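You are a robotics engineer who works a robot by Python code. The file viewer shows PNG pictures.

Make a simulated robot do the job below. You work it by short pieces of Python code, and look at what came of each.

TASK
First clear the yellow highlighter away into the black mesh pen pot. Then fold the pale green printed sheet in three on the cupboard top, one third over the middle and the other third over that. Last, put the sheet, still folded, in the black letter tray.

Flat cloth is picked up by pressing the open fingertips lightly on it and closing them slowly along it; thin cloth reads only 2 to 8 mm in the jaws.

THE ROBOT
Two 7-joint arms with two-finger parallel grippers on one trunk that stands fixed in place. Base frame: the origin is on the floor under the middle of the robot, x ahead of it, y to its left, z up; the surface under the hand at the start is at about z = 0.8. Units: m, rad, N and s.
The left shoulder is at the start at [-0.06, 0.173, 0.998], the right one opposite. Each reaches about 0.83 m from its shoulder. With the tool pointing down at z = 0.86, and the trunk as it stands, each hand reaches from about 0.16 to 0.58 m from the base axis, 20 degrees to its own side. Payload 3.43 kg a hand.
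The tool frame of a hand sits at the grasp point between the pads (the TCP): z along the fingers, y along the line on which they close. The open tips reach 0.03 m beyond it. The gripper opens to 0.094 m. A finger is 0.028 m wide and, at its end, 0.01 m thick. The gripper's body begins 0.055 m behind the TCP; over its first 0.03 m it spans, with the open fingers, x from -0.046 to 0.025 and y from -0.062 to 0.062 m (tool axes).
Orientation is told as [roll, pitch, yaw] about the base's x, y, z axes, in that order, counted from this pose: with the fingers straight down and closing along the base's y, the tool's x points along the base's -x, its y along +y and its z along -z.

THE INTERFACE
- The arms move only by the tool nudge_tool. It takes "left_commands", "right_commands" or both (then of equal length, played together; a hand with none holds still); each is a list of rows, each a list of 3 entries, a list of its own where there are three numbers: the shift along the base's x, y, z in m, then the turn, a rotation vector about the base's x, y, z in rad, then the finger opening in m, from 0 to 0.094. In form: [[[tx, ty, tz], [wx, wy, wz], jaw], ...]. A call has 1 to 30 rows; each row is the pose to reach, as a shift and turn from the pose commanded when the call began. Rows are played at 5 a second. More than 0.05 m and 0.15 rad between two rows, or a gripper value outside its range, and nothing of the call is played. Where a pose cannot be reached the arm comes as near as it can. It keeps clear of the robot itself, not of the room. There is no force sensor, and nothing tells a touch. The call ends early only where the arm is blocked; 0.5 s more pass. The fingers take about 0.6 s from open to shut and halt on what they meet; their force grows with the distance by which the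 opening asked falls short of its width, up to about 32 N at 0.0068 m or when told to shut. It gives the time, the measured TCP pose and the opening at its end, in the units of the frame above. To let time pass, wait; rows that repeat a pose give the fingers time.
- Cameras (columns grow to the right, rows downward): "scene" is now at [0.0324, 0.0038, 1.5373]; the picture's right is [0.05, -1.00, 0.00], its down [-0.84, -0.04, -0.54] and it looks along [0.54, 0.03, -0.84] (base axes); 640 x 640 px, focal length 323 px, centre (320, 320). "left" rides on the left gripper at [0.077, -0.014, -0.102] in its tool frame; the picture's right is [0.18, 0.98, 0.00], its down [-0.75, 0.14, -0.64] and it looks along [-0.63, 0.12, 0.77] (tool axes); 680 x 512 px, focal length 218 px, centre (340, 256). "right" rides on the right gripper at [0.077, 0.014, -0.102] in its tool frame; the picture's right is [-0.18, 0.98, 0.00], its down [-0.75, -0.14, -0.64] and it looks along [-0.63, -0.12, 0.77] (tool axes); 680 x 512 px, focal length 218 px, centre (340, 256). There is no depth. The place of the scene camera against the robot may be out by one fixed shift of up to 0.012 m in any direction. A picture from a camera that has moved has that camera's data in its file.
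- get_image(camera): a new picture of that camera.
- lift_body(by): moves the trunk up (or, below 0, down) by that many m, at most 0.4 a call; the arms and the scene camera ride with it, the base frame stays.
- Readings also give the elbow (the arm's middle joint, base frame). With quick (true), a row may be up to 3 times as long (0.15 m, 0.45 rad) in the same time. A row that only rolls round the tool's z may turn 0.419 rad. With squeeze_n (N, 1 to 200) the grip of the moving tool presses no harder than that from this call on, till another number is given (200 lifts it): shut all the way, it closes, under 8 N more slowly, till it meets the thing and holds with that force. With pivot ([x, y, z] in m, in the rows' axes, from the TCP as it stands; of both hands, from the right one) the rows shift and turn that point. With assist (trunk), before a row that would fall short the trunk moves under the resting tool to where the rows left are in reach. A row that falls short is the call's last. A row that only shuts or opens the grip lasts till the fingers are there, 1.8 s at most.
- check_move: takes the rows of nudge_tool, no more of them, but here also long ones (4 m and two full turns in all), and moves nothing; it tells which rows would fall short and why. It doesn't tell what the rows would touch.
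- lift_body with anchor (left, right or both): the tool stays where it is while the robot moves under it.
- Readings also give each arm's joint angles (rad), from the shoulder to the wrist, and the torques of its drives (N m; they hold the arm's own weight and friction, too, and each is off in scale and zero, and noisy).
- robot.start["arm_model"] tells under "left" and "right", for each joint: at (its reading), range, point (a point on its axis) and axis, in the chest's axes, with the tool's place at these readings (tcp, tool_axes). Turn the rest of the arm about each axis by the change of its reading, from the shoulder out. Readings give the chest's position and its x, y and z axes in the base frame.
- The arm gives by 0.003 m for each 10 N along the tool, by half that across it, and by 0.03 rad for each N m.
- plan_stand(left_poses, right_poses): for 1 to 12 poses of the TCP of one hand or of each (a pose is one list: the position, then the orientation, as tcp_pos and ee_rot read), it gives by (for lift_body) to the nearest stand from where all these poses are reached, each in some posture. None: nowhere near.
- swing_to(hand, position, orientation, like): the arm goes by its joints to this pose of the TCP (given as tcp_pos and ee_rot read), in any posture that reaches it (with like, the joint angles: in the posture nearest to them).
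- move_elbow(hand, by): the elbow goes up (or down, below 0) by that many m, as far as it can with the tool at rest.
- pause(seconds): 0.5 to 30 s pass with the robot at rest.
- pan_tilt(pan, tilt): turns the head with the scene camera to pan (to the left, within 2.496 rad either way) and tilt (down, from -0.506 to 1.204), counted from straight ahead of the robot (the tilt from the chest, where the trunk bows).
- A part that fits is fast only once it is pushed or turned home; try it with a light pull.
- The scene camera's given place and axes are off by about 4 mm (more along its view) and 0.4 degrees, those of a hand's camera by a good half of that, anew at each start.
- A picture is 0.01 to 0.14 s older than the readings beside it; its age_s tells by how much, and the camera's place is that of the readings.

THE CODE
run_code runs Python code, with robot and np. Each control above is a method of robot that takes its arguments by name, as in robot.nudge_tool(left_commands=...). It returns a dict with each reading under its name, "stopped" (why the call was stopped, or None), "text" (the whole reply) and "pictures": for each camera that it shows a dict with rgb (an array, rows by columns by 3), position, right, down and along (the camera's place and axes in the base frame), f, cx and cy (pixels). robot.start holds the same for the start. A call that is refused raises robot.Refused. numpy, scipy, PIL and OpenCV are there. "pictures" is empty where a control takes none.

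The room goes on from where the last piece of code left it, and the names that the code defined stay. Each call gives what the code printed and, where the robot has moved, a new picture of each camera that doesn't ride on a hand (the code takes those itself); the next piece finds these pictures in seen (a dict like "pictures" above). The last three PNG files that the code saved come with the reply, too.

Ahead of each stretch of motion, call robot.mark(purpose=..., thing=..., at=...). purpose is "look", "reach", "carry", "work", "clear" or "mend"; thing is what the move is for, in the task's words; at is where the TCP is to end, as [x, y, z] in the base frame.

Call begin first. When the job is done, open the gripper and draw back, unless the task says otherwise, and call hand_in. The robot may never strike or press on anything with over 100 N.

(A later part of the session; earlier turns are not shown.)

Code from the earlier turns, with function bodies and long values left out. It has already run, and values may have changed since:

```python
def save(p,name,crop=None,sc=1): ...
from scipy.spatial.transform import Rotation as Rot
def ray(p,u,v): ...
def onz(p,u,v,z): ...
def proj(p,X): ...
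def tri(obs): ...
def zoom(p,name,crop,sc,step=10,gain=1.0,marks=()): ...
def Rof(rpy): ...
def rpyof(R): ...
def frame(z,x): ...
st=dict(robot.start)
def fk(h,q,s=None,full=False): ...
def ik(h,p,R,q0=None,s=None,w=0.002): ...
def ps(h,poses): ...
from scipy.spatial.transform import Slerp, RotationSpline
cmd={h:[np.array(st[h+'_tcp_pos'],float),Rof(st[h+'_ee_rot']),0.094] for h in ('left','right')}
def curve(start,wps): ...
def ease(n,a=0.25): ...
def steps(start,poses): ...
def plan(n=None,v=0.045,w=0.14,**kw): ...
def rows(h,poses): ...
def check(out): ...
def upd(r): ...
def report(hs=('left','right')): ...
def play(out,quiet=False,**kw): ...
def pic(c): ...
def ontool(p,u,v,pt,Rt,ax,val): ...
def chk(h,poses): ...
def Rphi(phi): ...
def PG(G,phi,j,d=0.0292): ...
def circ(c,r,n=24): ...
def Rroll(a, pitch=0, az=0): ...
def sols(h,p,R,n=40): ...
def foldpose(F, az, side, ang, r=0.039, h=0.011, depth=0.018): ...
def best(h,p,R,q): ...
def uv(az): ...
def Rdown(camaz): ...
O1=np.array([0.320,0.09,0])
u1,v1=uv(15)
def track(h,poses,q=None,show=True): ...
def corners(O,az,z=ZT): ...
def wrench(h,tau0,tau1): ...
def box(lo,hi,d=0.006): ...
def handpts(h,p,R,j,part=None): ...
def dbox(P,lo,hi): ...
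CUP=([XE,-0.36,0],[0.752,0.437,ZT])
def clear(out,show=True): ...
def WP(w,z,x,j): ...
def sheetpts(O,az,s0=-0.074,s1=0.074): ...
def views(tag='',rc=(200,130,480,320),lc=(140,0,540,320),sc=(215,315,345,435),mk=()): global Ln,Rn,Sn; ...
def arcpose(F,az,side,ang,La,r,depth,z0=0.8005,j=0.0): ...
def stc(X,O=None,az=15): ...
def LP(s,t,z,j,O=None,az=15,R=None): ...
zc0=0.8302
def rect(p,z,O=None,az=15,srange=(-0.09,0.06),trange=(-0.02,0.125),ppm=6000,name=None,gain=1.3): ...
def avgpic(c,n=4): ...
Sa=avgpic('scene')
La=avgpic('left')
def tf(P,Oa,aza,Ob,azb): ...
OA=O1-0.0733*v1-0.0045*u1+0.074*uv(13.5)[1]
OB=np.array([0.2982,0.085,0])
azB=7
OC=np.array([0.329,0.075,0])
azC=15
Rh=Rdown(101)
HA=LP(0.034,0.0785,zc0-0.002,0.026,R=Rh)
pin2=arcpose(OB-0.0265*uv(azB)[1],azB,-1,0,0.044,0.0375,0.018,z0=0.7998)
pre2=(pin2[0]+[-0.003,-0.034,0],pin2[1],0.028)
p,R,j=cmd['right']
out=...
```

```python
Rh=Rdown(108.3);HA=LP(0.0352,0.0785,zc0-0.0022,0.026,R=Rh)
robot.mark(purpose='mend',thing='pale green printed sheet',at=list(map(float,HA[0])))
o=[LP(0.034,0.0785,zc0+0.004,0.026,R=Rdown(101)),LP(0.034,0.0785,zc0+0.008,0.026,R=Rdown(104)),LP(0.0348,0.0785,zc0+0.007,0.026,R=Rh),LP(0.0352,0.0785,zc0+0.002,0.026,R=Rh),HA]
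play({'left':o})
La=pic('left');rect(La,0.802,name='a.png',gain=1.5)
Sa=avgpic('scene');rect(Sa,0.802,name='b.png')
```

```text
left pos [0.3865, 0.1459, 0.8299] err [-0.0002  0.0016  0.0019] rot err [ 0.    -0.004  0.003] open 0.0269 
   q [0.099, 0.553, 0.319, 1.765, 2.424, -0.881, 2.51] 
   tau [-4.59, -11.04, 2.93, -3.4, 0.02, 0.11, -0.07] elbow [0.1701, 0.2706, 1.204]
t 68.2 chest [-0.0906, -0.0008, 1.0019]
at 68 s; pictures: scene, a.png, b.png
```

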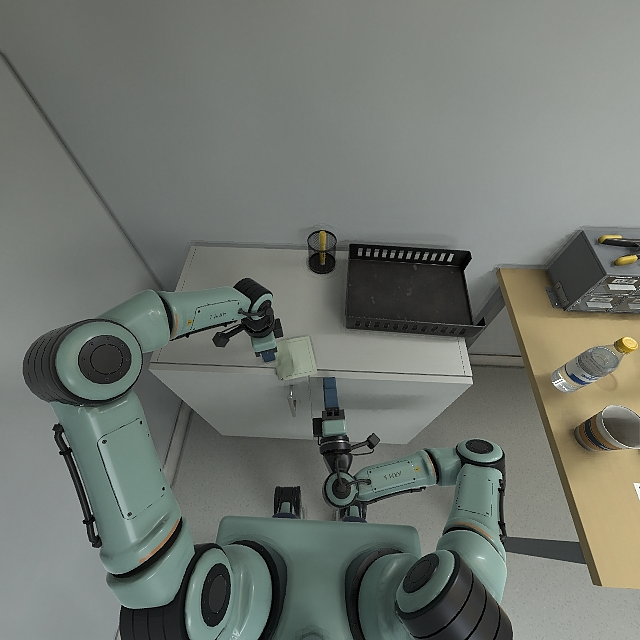

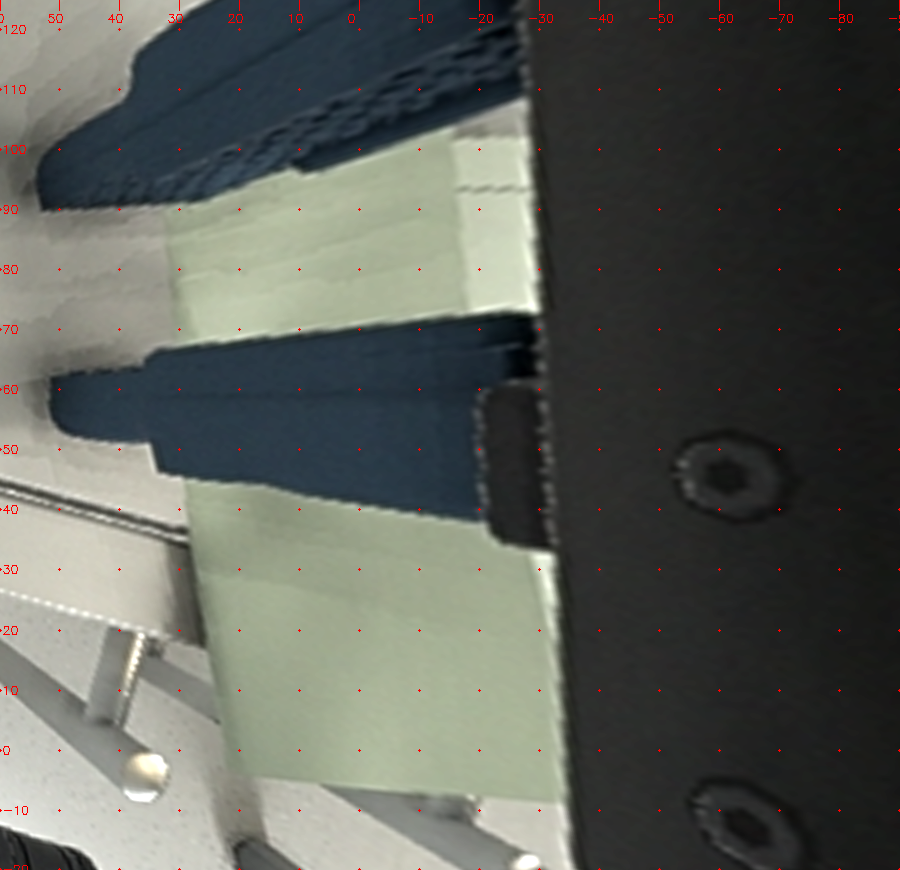

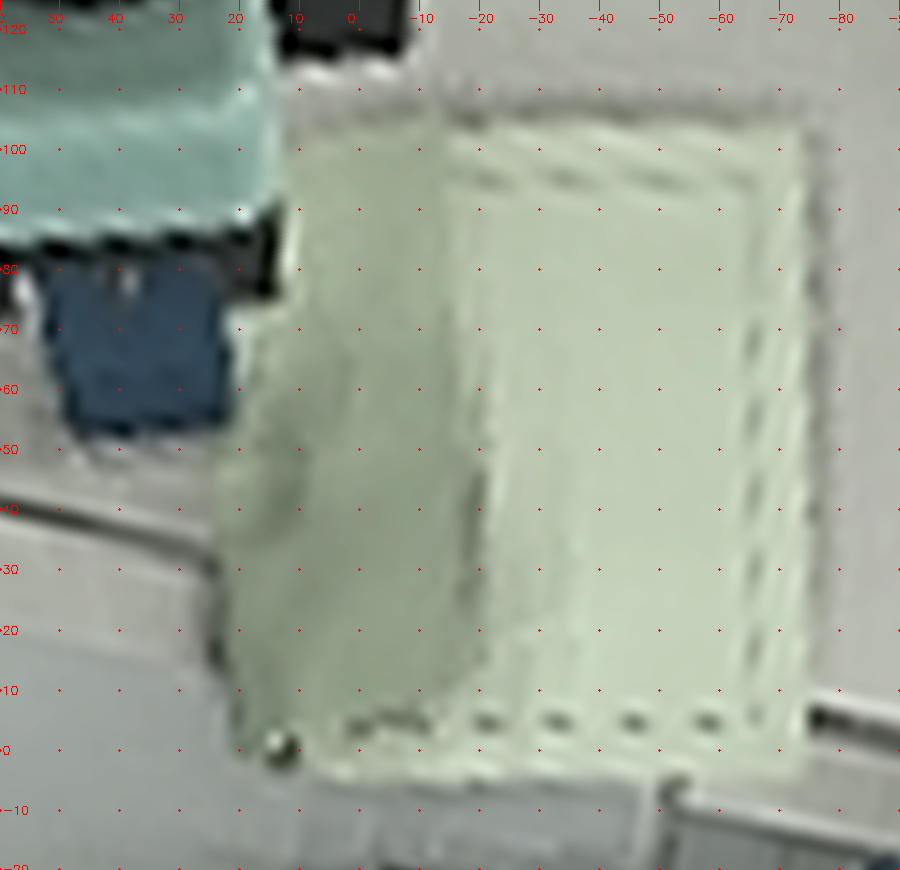

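```python
OA=O1.copy();azA=15
HB=tf(HA,OA,azA,OB,azB);print(HB[0])
out=plan(left=[HB],v=0.006);check(out);clear(out)
robot.mark(purpose='work',thing='pale green printed sheet',at=list(map(float,HB[0])))
play(out)
views('out2',rc=(260,110,420,310))
rect(Ln,0.802,OB,azB,name='b.png',gain=1.5);rect(avgpic('scene'),0.801,OB,azB,srange=(-0.12,0.06),name='c.png')
```

```text
[0.37182507 0.12950437 0.828     ]
5 rows: every row is in reach
clear mm hands [98, 95, 93, 92, 91] 
 cupboard [-2, -2, -2, -2, -2] tray 0.138 handles 0.082
left pos [0.3722, 0.1296, 0.83] err [0.0004 0.0001 0.002 ] rot err [-0.004 -0.003  0.008] open 0.027 
   q [0.089, 0.539, 0.344, 1.824, 2.398, -0.866, 2.443] 
   tau [-5.33, -11.3, 2.97, -2.0, 0.09, -0.16, 0.0] elbow [0.1672, 0.2671, 1.2065]
t 69.7 chest [-0.0904, -0.0008, 1.0018]
at 70 s; pictures: scene, a.png, b.png, c.png
```

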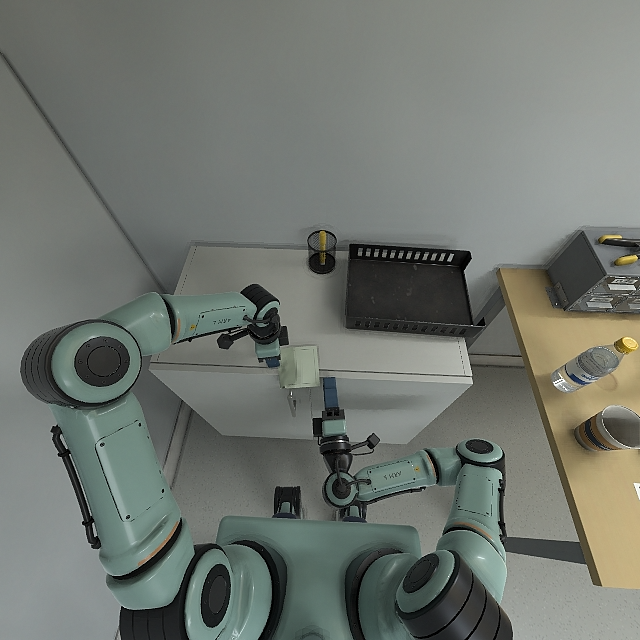

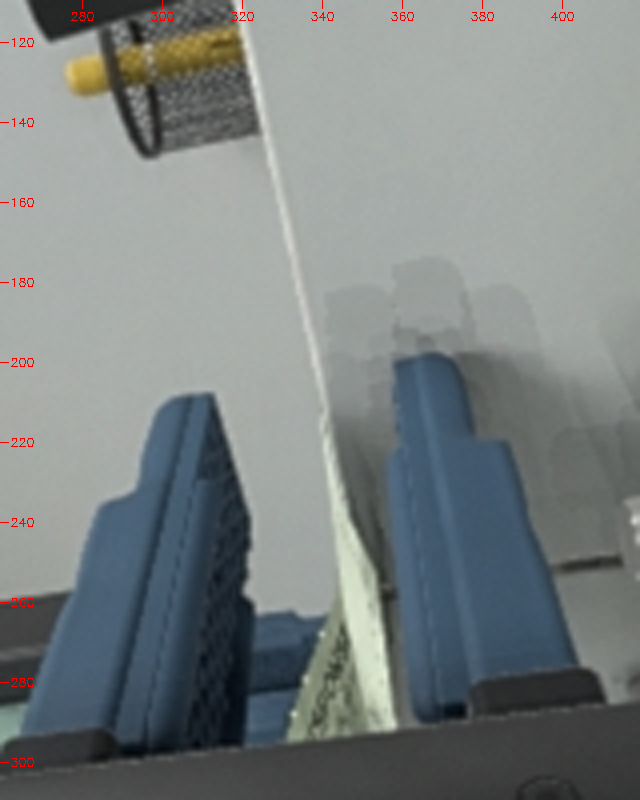

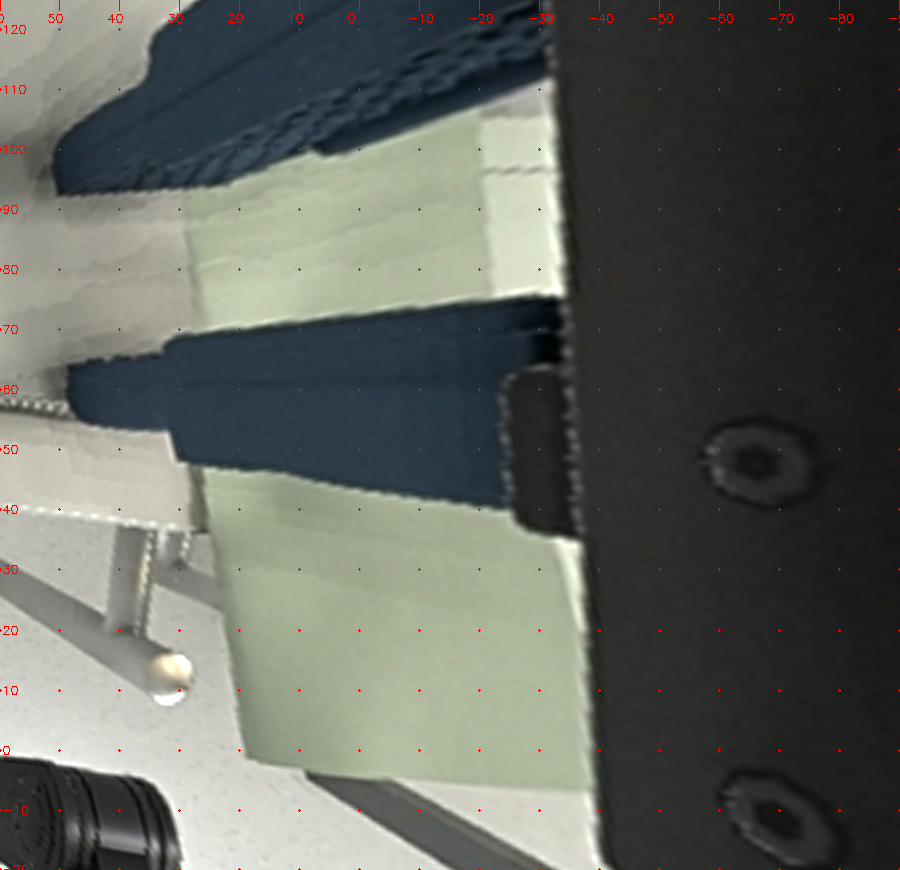

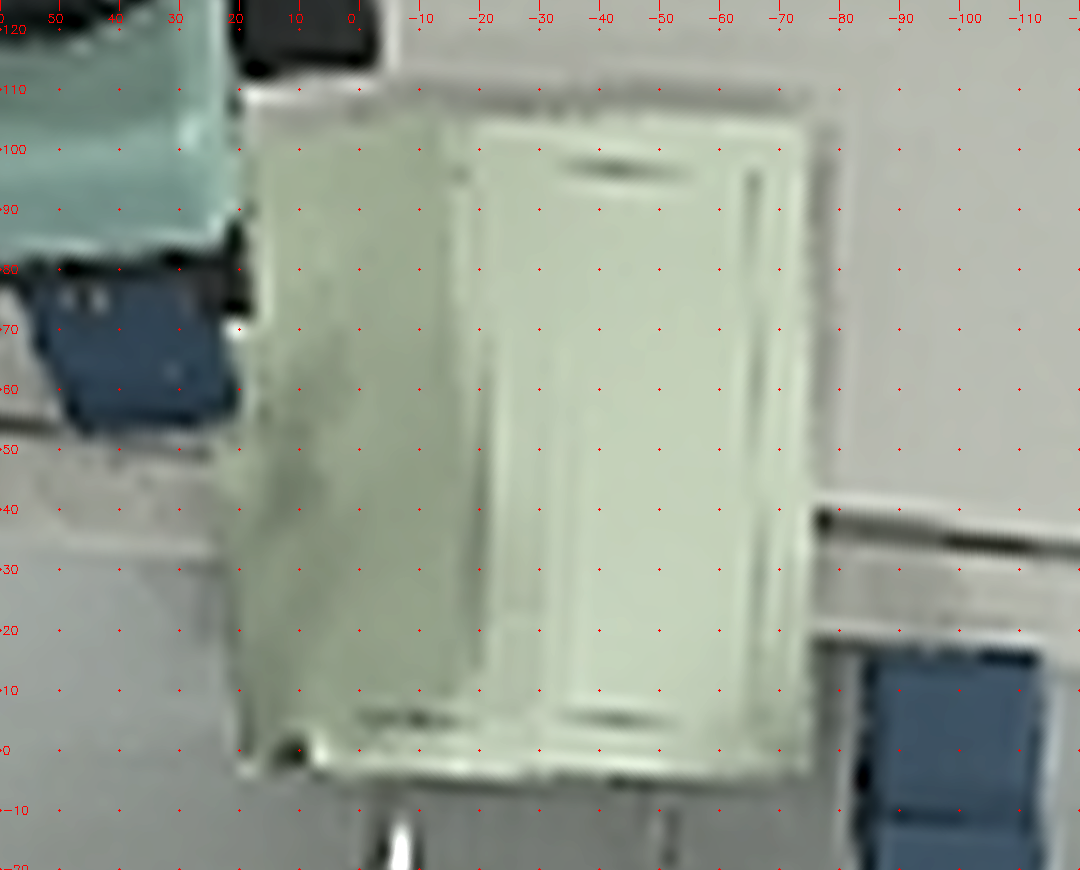

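```python
Sa=avgpic('scene');Ra=avgpic('right')
uB,vB=uv(azB)
cs=proj(Sa,OB+[0,0,0.801]-0.0748*vB-0.0035*uB)
X,e=tri([(Sa,*cs),(Ra,355.7,257)]);print(stc(X,OB,azB),e)
pR=np.array(st['right_tcp_pos']);RR=Rof(st['right_ee_rot'])
mk=[pR+RR@np.array([sx*0.014,0.01435,zz]) for sx in (1,-1) for zz in (0.03,0.005)]+[X]+[[0.329,y,0.8] for y in (-0.05,-0.02,0.0,0.02)]
zoom(Ra,'a.png',(310,180,400,305),9,step=10,gain=1.3,marks=mk)
```

```text
[-74.2  -1.4  -6.4] [array([-0.3,  0.3]), array([-0.6, -1.4])]
at 70 s; pictures: a.png
```

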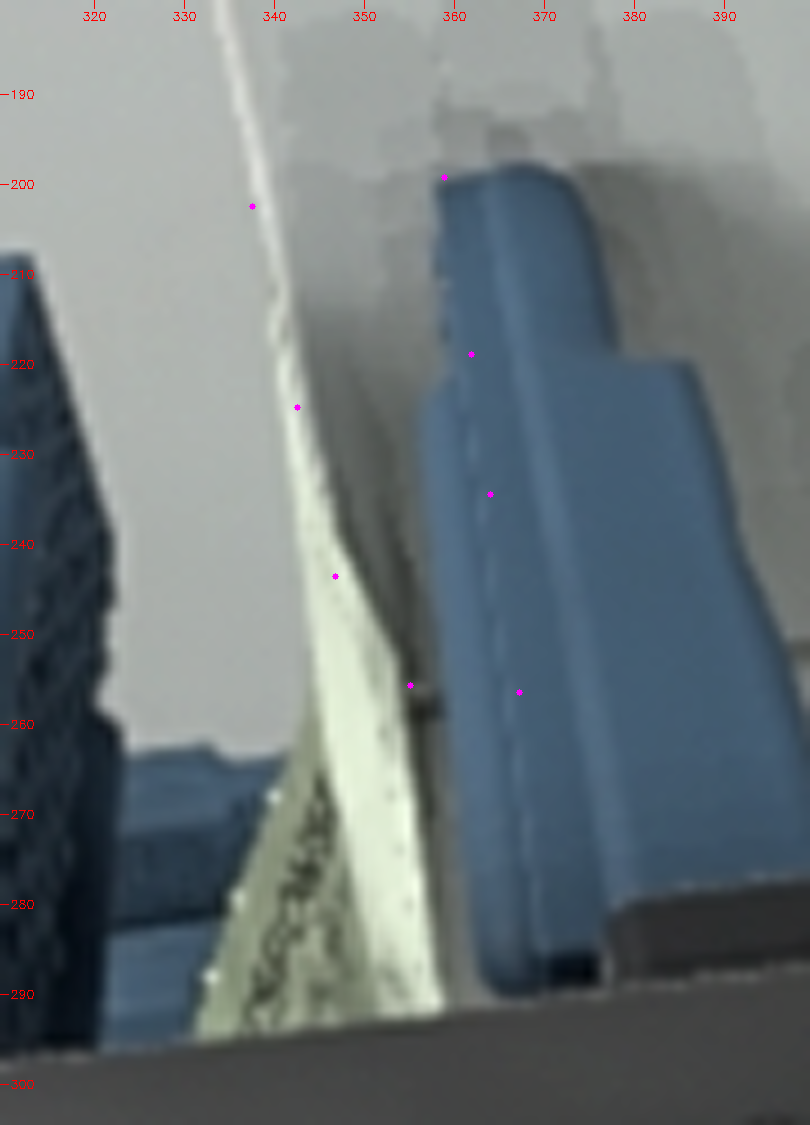

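```python
sF=-0.026;r2=0.038;dep2=0.0178
pin2=arcpose(OB+sF*vB,azB,-1,0,0.044,r2,dep2,z0=0.7995)
p,R,_=pin2
out=plan(right=[(p,R,0.028)],v=0.012)
out['right']+=[(p,R,0.014),(p,R,0.0),(p,R,0.0)]
check(out);clear(out)
robot.mark(purpose='reach',thing='pale green printed sheet',at=list(map(float,p)))
play(out,squeeze_n=22)
views('pinch2',rc=(260,130,420,310))
rect(Ln,0.802,OB,azB,name='b.png',gain=1.5);rect(avgpic('scene'),0.801,OB,azB,srange=(-0.12,0.06),name='c.png')
```

```text
7 rows: every row is in reach
clear mm hands [85, 78, 71, 67, 72, 76, 76] 
 cupboard [4, 4, 3, 2, 2, 2, 2] tray 0.135 handles 0.048
right pos [0.2938, 0.021, 0.7998] err [-0.0001  0.001   0.0003] rot err [-0.003  0.    -0.001] open 0.0014 
   q [0.702, 1.876, 0.791, 2.365, 2.295, 1.752, -0.122] 
   tau [-3.76, -6.01, 4.91, 4.6, -1.16, 0.04, -0.05] elbow [0.1561, -0.296, 0.789]
t 72.7 chest [-0.0904, -0.0008, 1.0018]
at 73 s; pictures: scene, a.png, b.png, c.png
```

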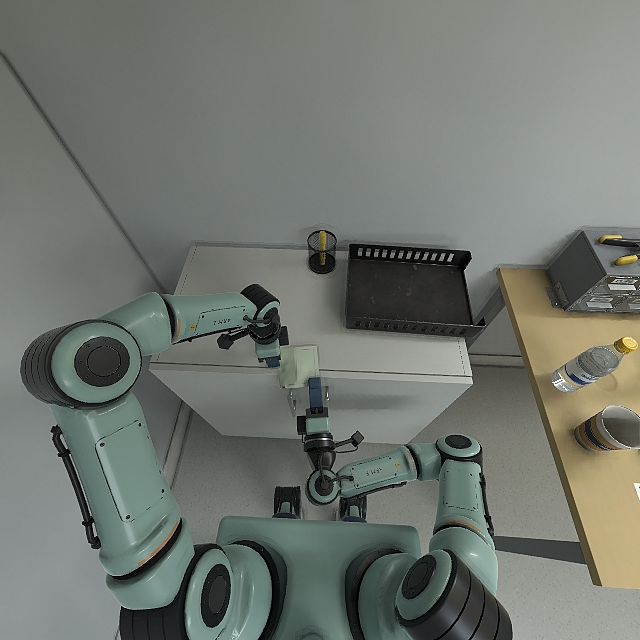

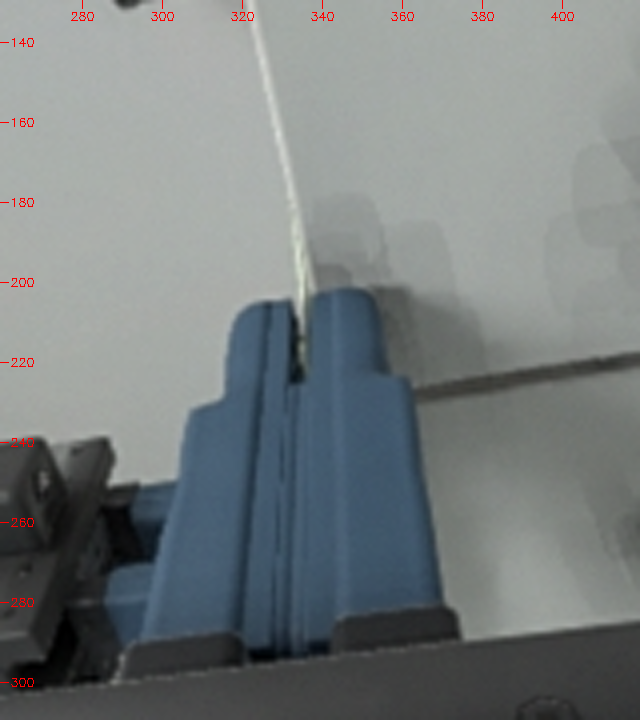

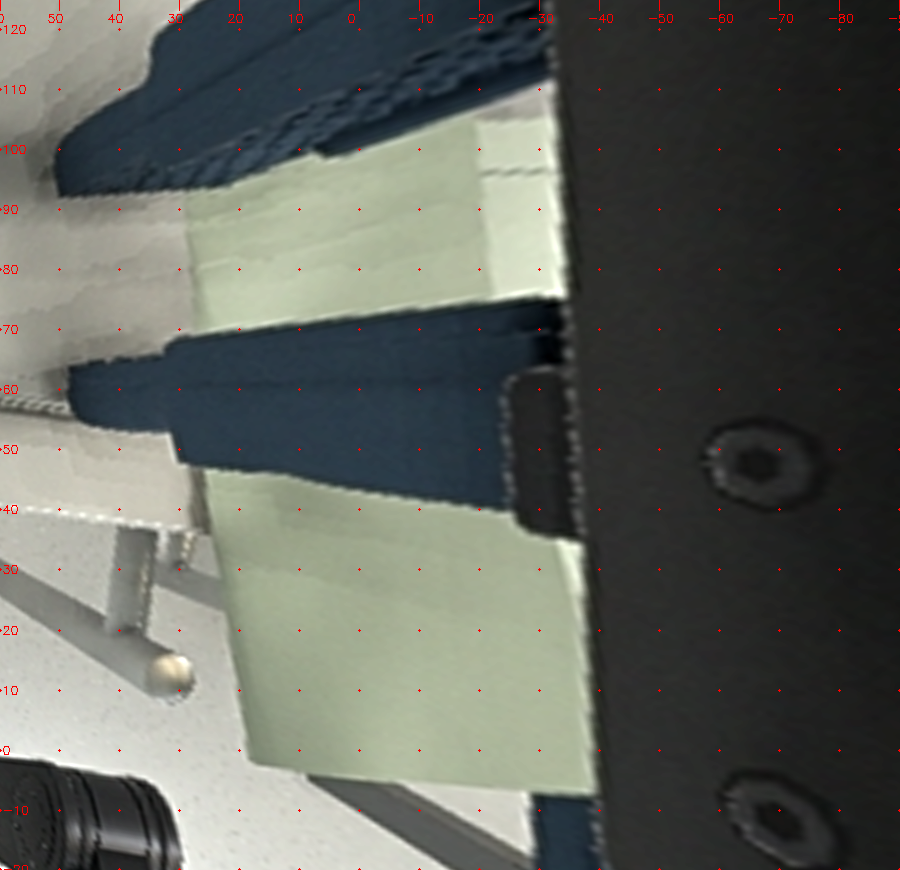

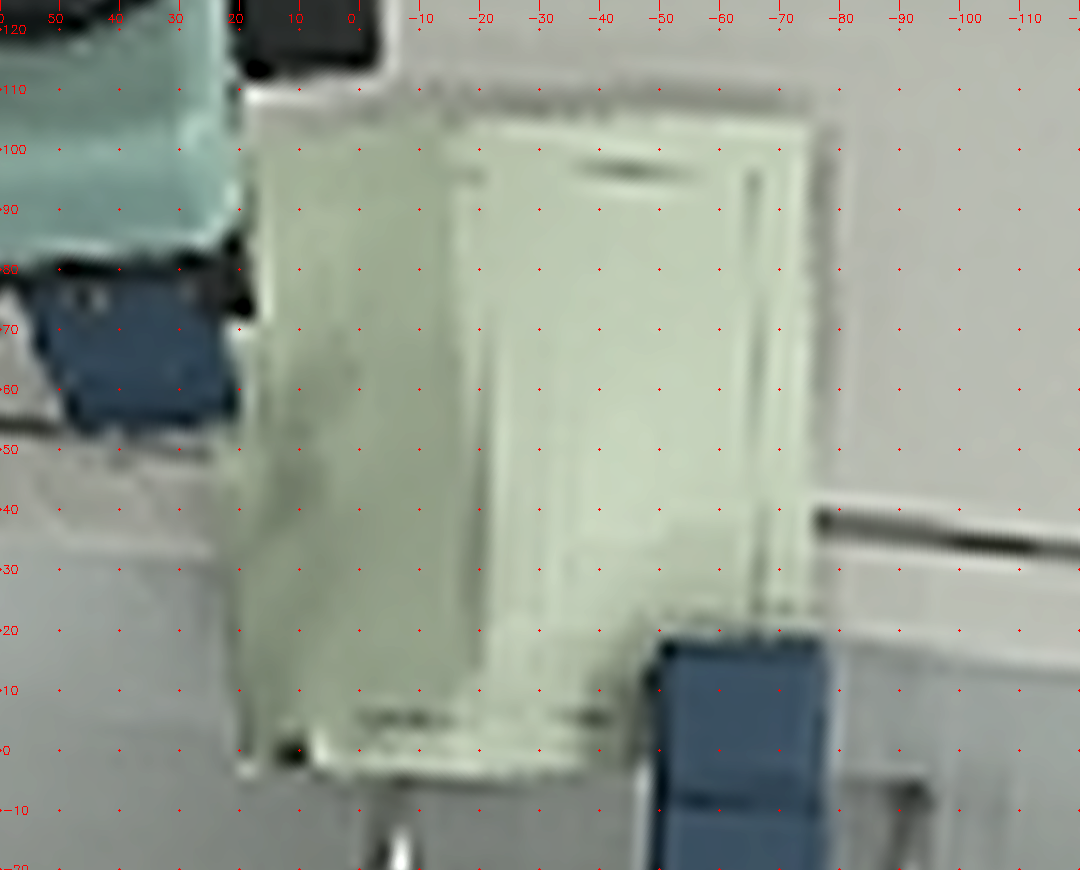

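```python
def frameAt(f):
    f=f*f*(3-2*f);return OB+(OC-OB)*f,azB+(azC-azB)*f
seq=[(4,.044,0),(11,.044,0),(19,.044,0),(27,.044,0),(35,.044,0.0),(42,.044,0.12),(49,.044,0.25),(56,.044,0.38),(63,.044,0.5),(70,.044,0.62),(77,.044,0.75),(84,.044,0.88),(91,.044,1),(99,.044,1),(107,.044,1),(115,.044,1),(123,.044,1),(131,.043,1),(139,.042,1),(147,.041,1),(155,.039,1),(162,.037,1),(168,.035,1),(173,.033,1),(177,.031,1),(179,.030,1)]
out={'left':[],'right':[]}
for a,La_,f in seq:
    O,az=frameAt(f);u,v=uv(az);g=np.clip((a-40)/100,0,1)
    sf=sF-0.002*g
    out['left'].append(tf(HB,OB,azB,O,az))
    out['right'].append(arcpose(O+sf*v+0.009*u-0.009*uv(az+g)[0],az+1.0*g,-1,a,La_,r2-0.002*g,dep2))
print(steps(cmd['right'],out['right']),steps(cmd['left'],out['left']),stc(out['right'][-1][0],OC,azC));check(out);clear(out)
print([round(dbox(handpts('right',*P),*CUP)*1000) for P in out['right']])
```

```text
(np.float64(0.006877467071492744), 0.13963330995687895) (np.float64(0.0042381132483964605), 0.024650192597126985) [  7.5 -12.8  20.1]
26 rows: every row is in reach
clear mm hands [75, 72, 69, 66, 62, 57, 52, 47, 42, 37, 33, 29, 27, 26, 25, 23, 22, 23, 26, 29, 31, 31, 31, 31, 31, 31] 
 cupboard [-2, -2, -2, -2, -2, -2, -2, -2, -2, -2, -2, -2, -2, -2, -2, -2, -2, -2, -2, -2, -2, -2, -2, -2, -2, -2] tray 0.125 handles 0.039
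[2, 2, 5, 6, 8, 10, 13, 16, 18, 19, 22, 26, 28, 27, 26, 24, 22, 20, 18, 16, 13, 11, 8, 6, 5, 4]
at 73 s; pictures: scene
```

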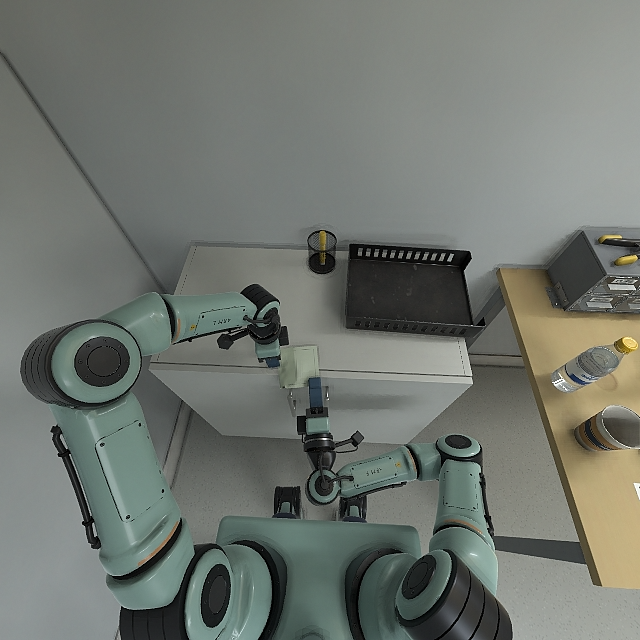

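```python
out={'left':[],'right':[]}
for a,La_,f in seq:
    O,az=frameAt(f);u,v=uv(az);g=np.clip((a-60)/100,0,1)
    sf=sF-0.002*g
    out['left'].append(tf(HB,OB,azB,O,az))
    out['right'].append(arcpose(O+sf*v+0.009*u-0.009*uv(az+2*g)[0],az+2.0*g,-1,a,La_,r2-0.002*g,dep2))
robot.mark(purpose='work',thing='pale green printed sheet',at=list(map(float,out['right'][-1][0]-[0,0,0.008])))
full2=out
play({h:o[:18] for h,o in out.items()})
views('up2',rc=(220,110,480,310),lc=(190,150,430,310),sc=(235,310,335,400))
```

```text
left pos [0.3955, 0.1295, 0.8316] err [-0.0002  0.0002  0.0036] rot err [-0.004 -0.003  0.002] open 0.027 
   q [0.075, 0.595, 0.328, 1.723, 2.417, -0.901, 2.532] 
   tau [-4.73, -11.58, 2.46, -3.13, -0.07, -0.06, -0.07] elbow [0.1802, 0.2609, 1.1996]
right pos [0.3196, 0.061, 0.8415] err [ 0.     -0.0003 -0.0015] rot err [ 0.002  0.003 -0.003] open 0.0014 
   q [0.524, 1.672, 0.888, 2.375, 2.559, 1.691, -2.292] 
   tau [-4.71, -8.99, 6.09, 3.26, -1.02, 0.05, -0.04] elbow [0.2118, -0.2814, 0.8631]
t 76.9 chest [-0.0892, 0.0, 1.0043]
at 77 s; pictures: scene, a.png, b.png, c.png
```

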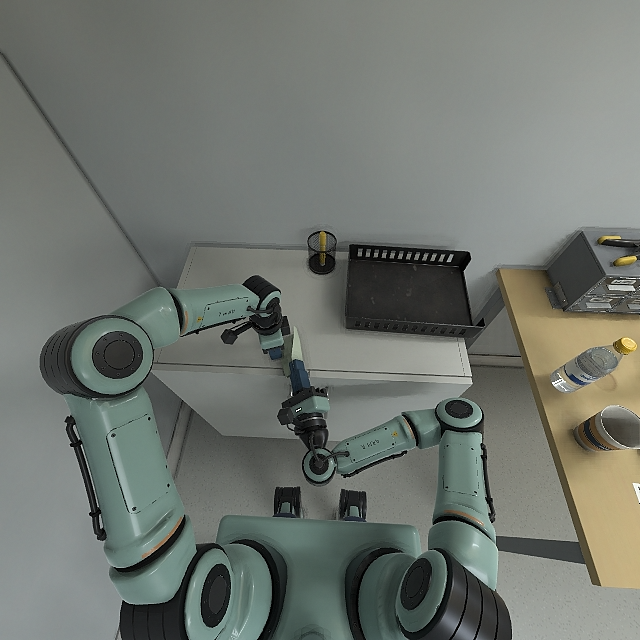

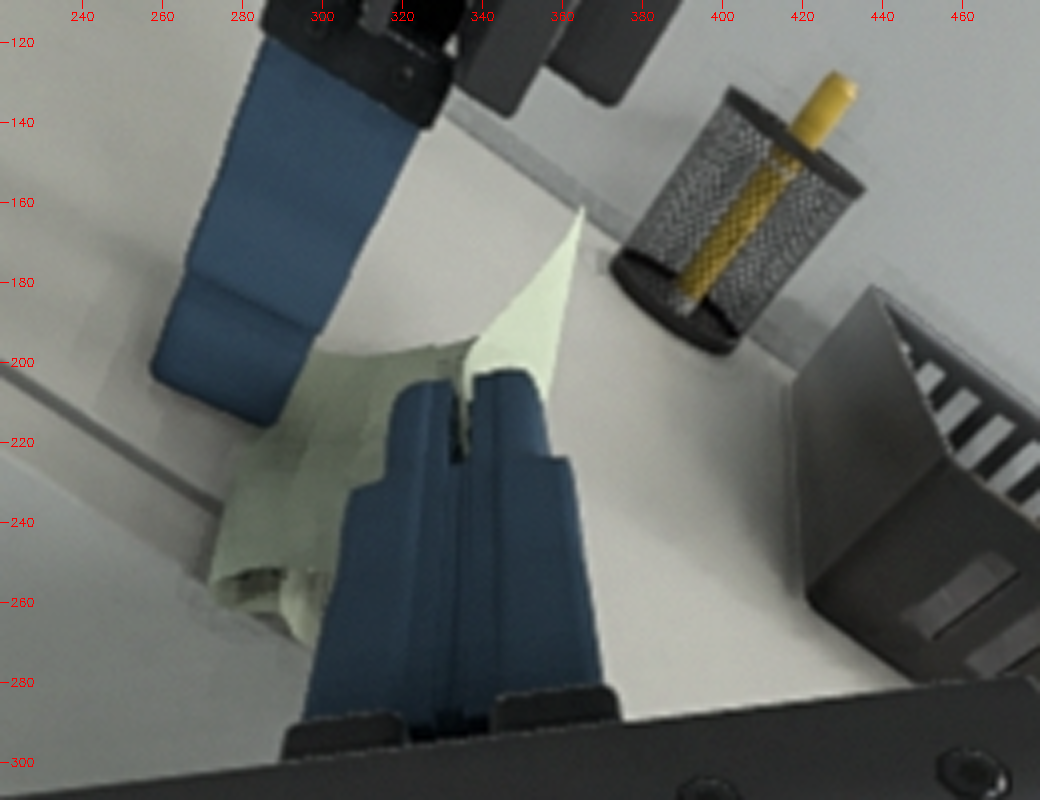

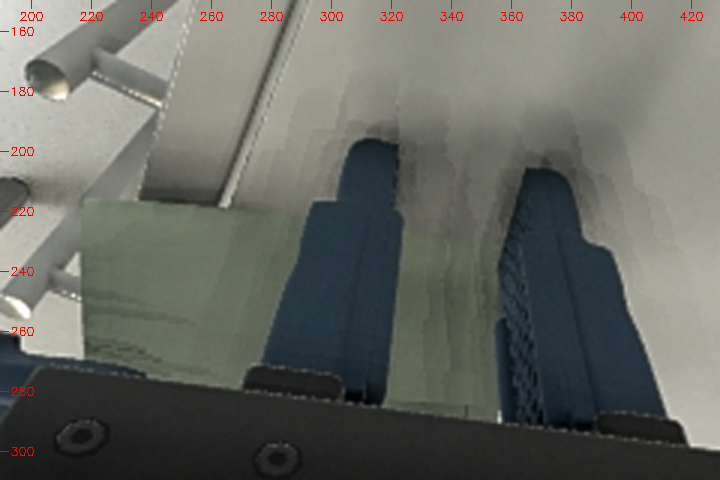

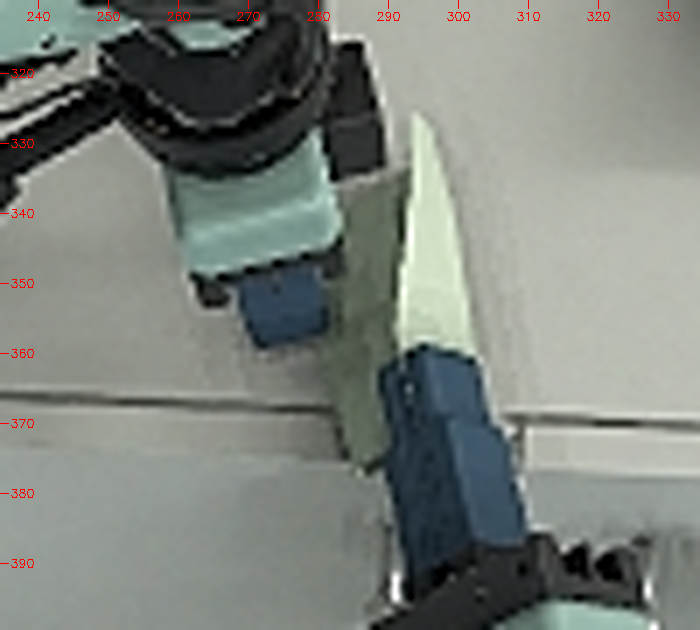

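```python
X,e=tri([(Rn,365.3,160.5),(Sn,293.5,325)]);print('flap2 far',stc(X,OC,azC),e)
X,e=tri([(Rn,339,193.3),(Sn,293,333.3)]);print('flap1 far',stc(X,OC,azC),e)
pR=np.array(st['right_tcp_pos']);RR=Rof(st['right_ee_rot'])
print('rigid far corner',stc(pR+RR@np.array([0.0105,0,0.03+0.087]),OC,azC),'near',stc(pR+RR@np.array([0.0105,0,0.03]),OC,azC))
zoom(avgpic('right'),'a.png',(255,145,385,285),8,step=10,gain=1.3)
rect(Ln,0.802,OC,azC,name='b.png',gain=1.8)
```

```text
flap2 far [-22.2  98.4  68.7] [array([-0.5, -0.5]), array([0.3, 0. ])]
flap1 far [-17.9  99.8  27.7] [array([-0.2, -0.2]), array([0.1, 0. ])]
rigid far corner [ -1.7 104.1  49.2] near [-3.6 17.2 49.4]
at 77 s; pictures: a.png, b.png
```

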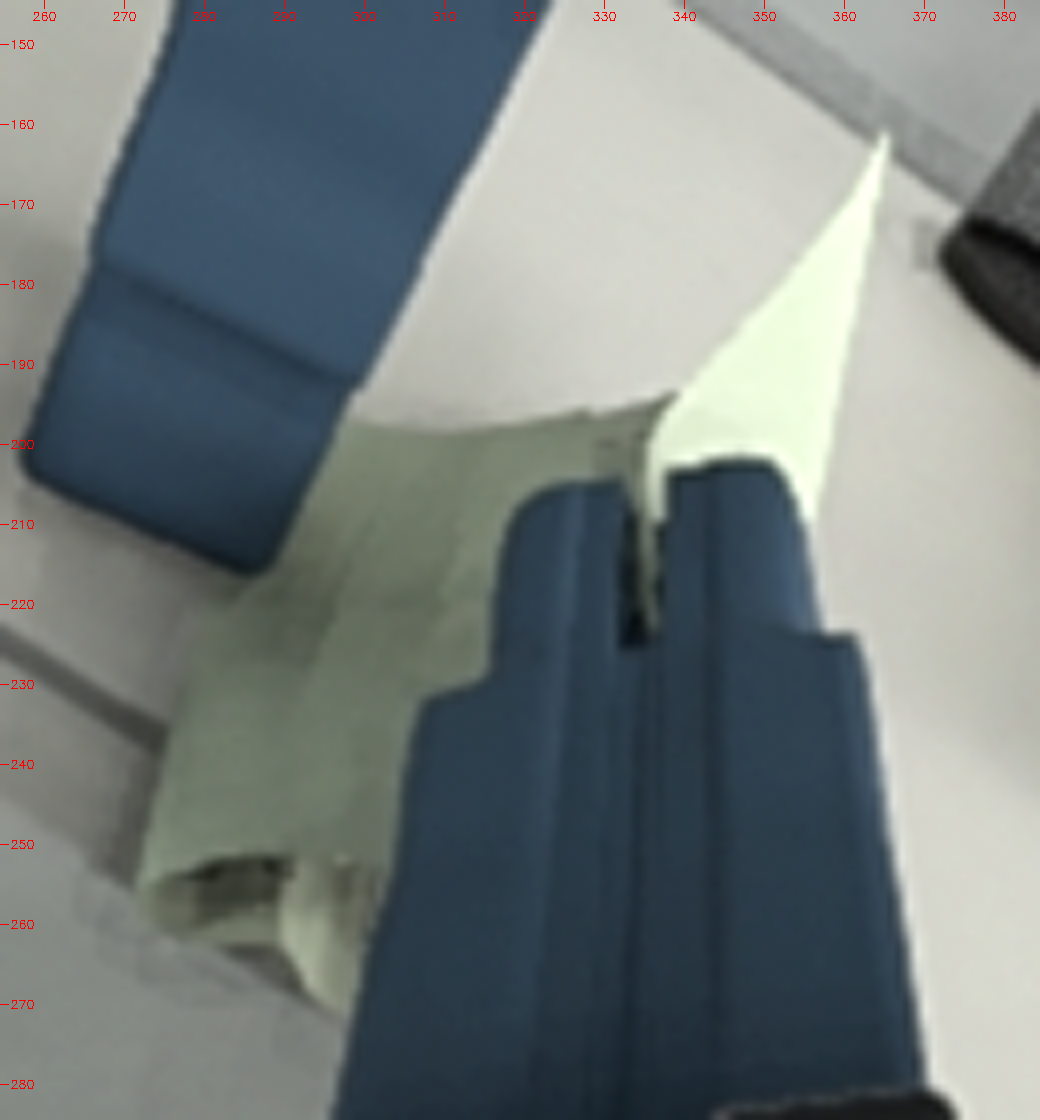

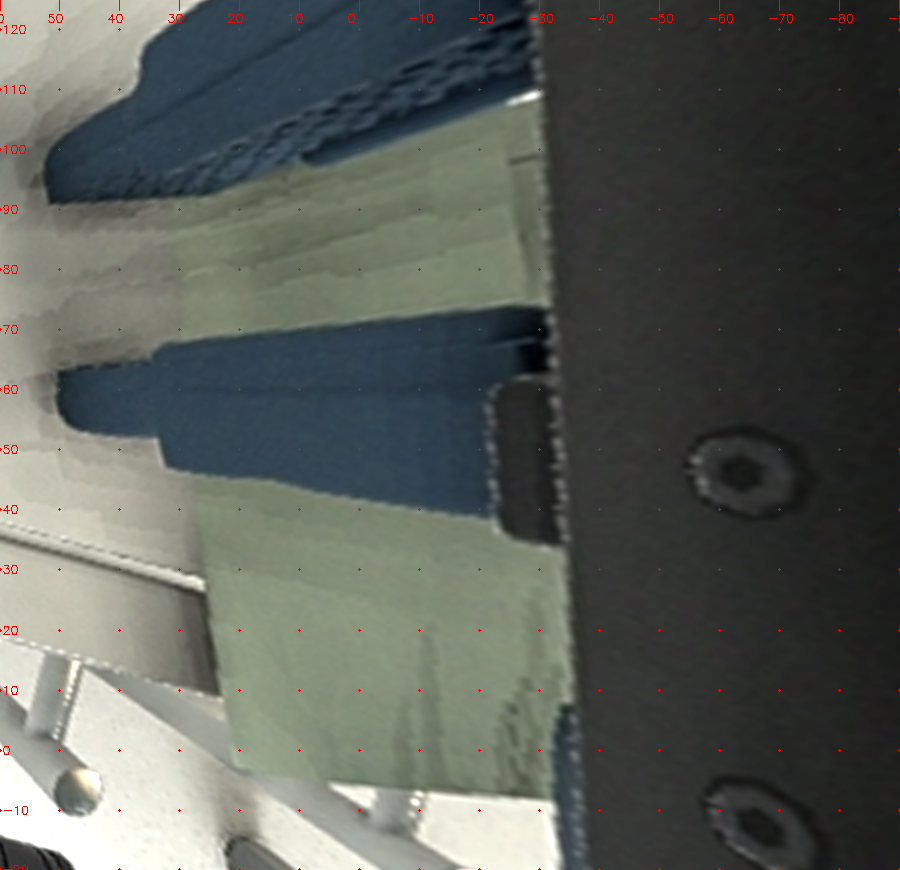

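```python
play({'right':full2['right'][18:]})
views('over2',rc=(220,110,440,310),lc=(190,150,430,310),sc=(245,310,325,395))
zoom(Sn,'c.png',(255,315,325,390),12,step=10,gain=1.3)
```

```text
right pos [0.3149, 0.0786, 0.819] err [ 0.0007  0.0003 -0.0011] rot err [-0.    -0.001 -0.007] open 0.0014 
   q [0.276, 1.522, 0.698, 2.306, 2.679, 1.857, -2.836] 
   tau [-5.36, -10.3, 5.91, 2.82, -0.83, 0.1, -0.04] elbow [0.247, -0.231, 0.9171]
t 78.9 chest [-0.0907, 0.0, 1.0023]
at 79 s; pictures: scene, a.png, b.png, c.png
```

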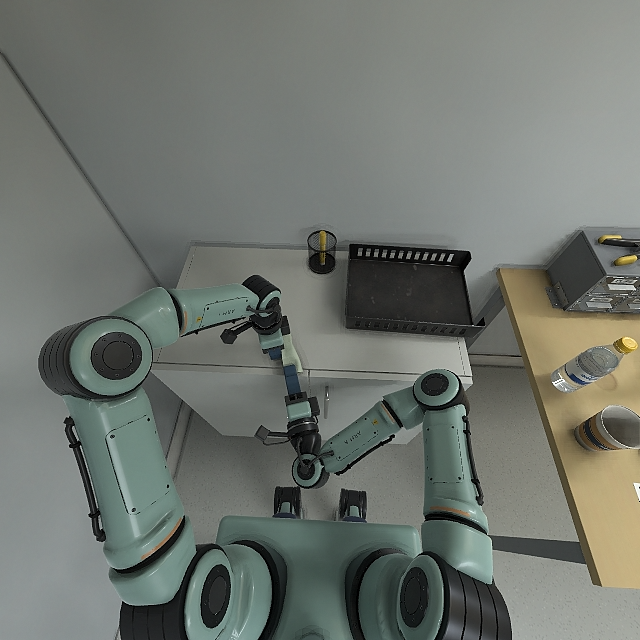

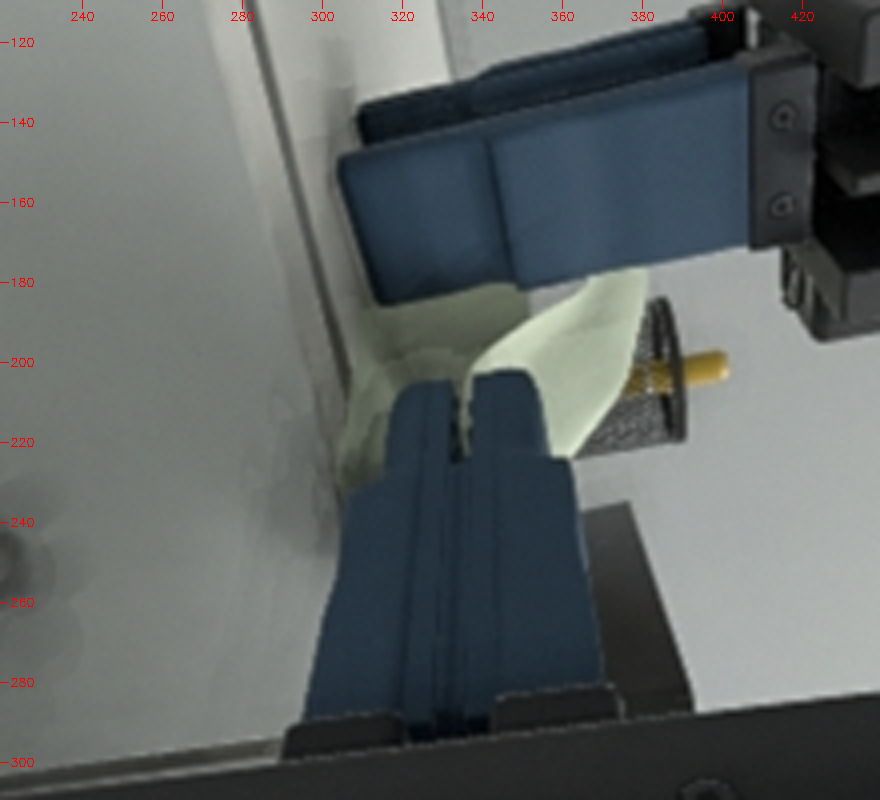

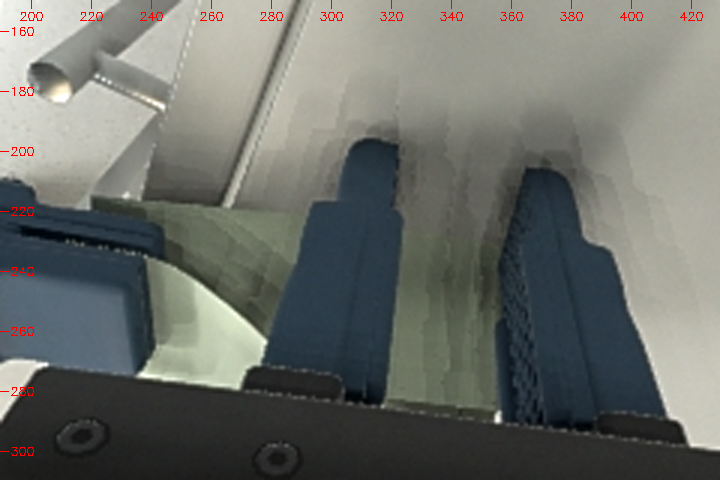

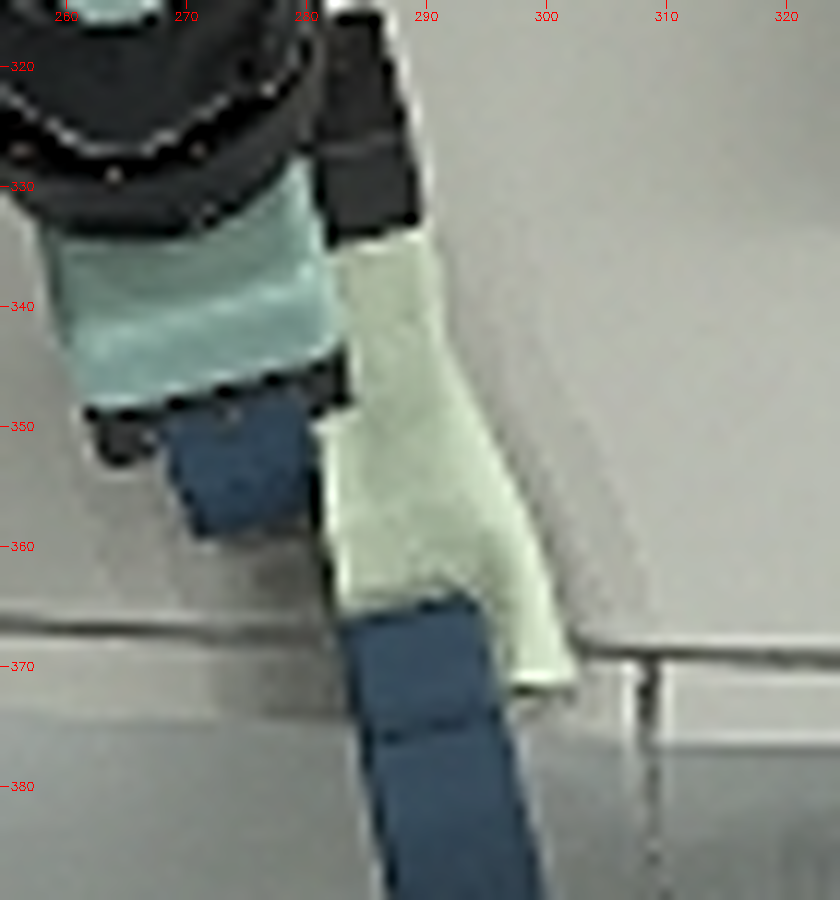

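```python
La=avgpic('left');Ra=avgpic('right');Sa=avgpic('scene')
zoom(La,'a.png',(200,195,380,300),8,step=10,gain=1.4);zoom(Ra,'b.png',(290,160,400,245),12,step=10,gain=1.3)
print('edge at clamp',stc(onz(La,244,236.3,0.8195),OC,azC))
def match(pa,A,pb,B):
    B=np.array(B,float);tt=np.linspace(0,1,200);Bi=np.column_stack([np.interp(tt,np.linspace(0,1,len(B)),B[:,k]) for k in (0,1)])
    for a in A:
        r=[tri([(pa,*a),(pb,*b)]) for b in Bi];i=np.argmin([np.abs(x[1]).sum() for x in r]);print(a,Bi[i].round(1),stc(r[i][0],OC,azC),r[i][1])
match(La,[(250,239),(260,246),(270,254),(277,261)],Ra,[(337,201),(342,195.5),(352,189.5),(362,184),(369,177)])
for h in (0.808,0.81): print('loop front',stc(onz(Sa,302.3,371,h),OC,azC))
```

```text
edge at clamp [22.1 19.4 19.5]
(250, 239) [337. 201.] [19.9 22.7 20. ] [array([-0.8,  1.7]), array([-1.4, -1.1])]
(260, 246) [337. 201.] [16.4 29.1 19.8] [array([-0.3,  0.5]), array([-0.4, -0.3])]
(270, 254) [344.3 194.1] [16.9 37.  25.6] [array([-0., -0.]), array([-0.,  0.])]
(277, 261) [350.5 190.4] [16.6 42.4 30.5] [array([ 0., -0.]), array([0., 0.])]
loop front [-22.7   1.1   8. ]
loop front [-22.6   0.2  10. ]
at 79 s; pictures: a.png, b.png
```

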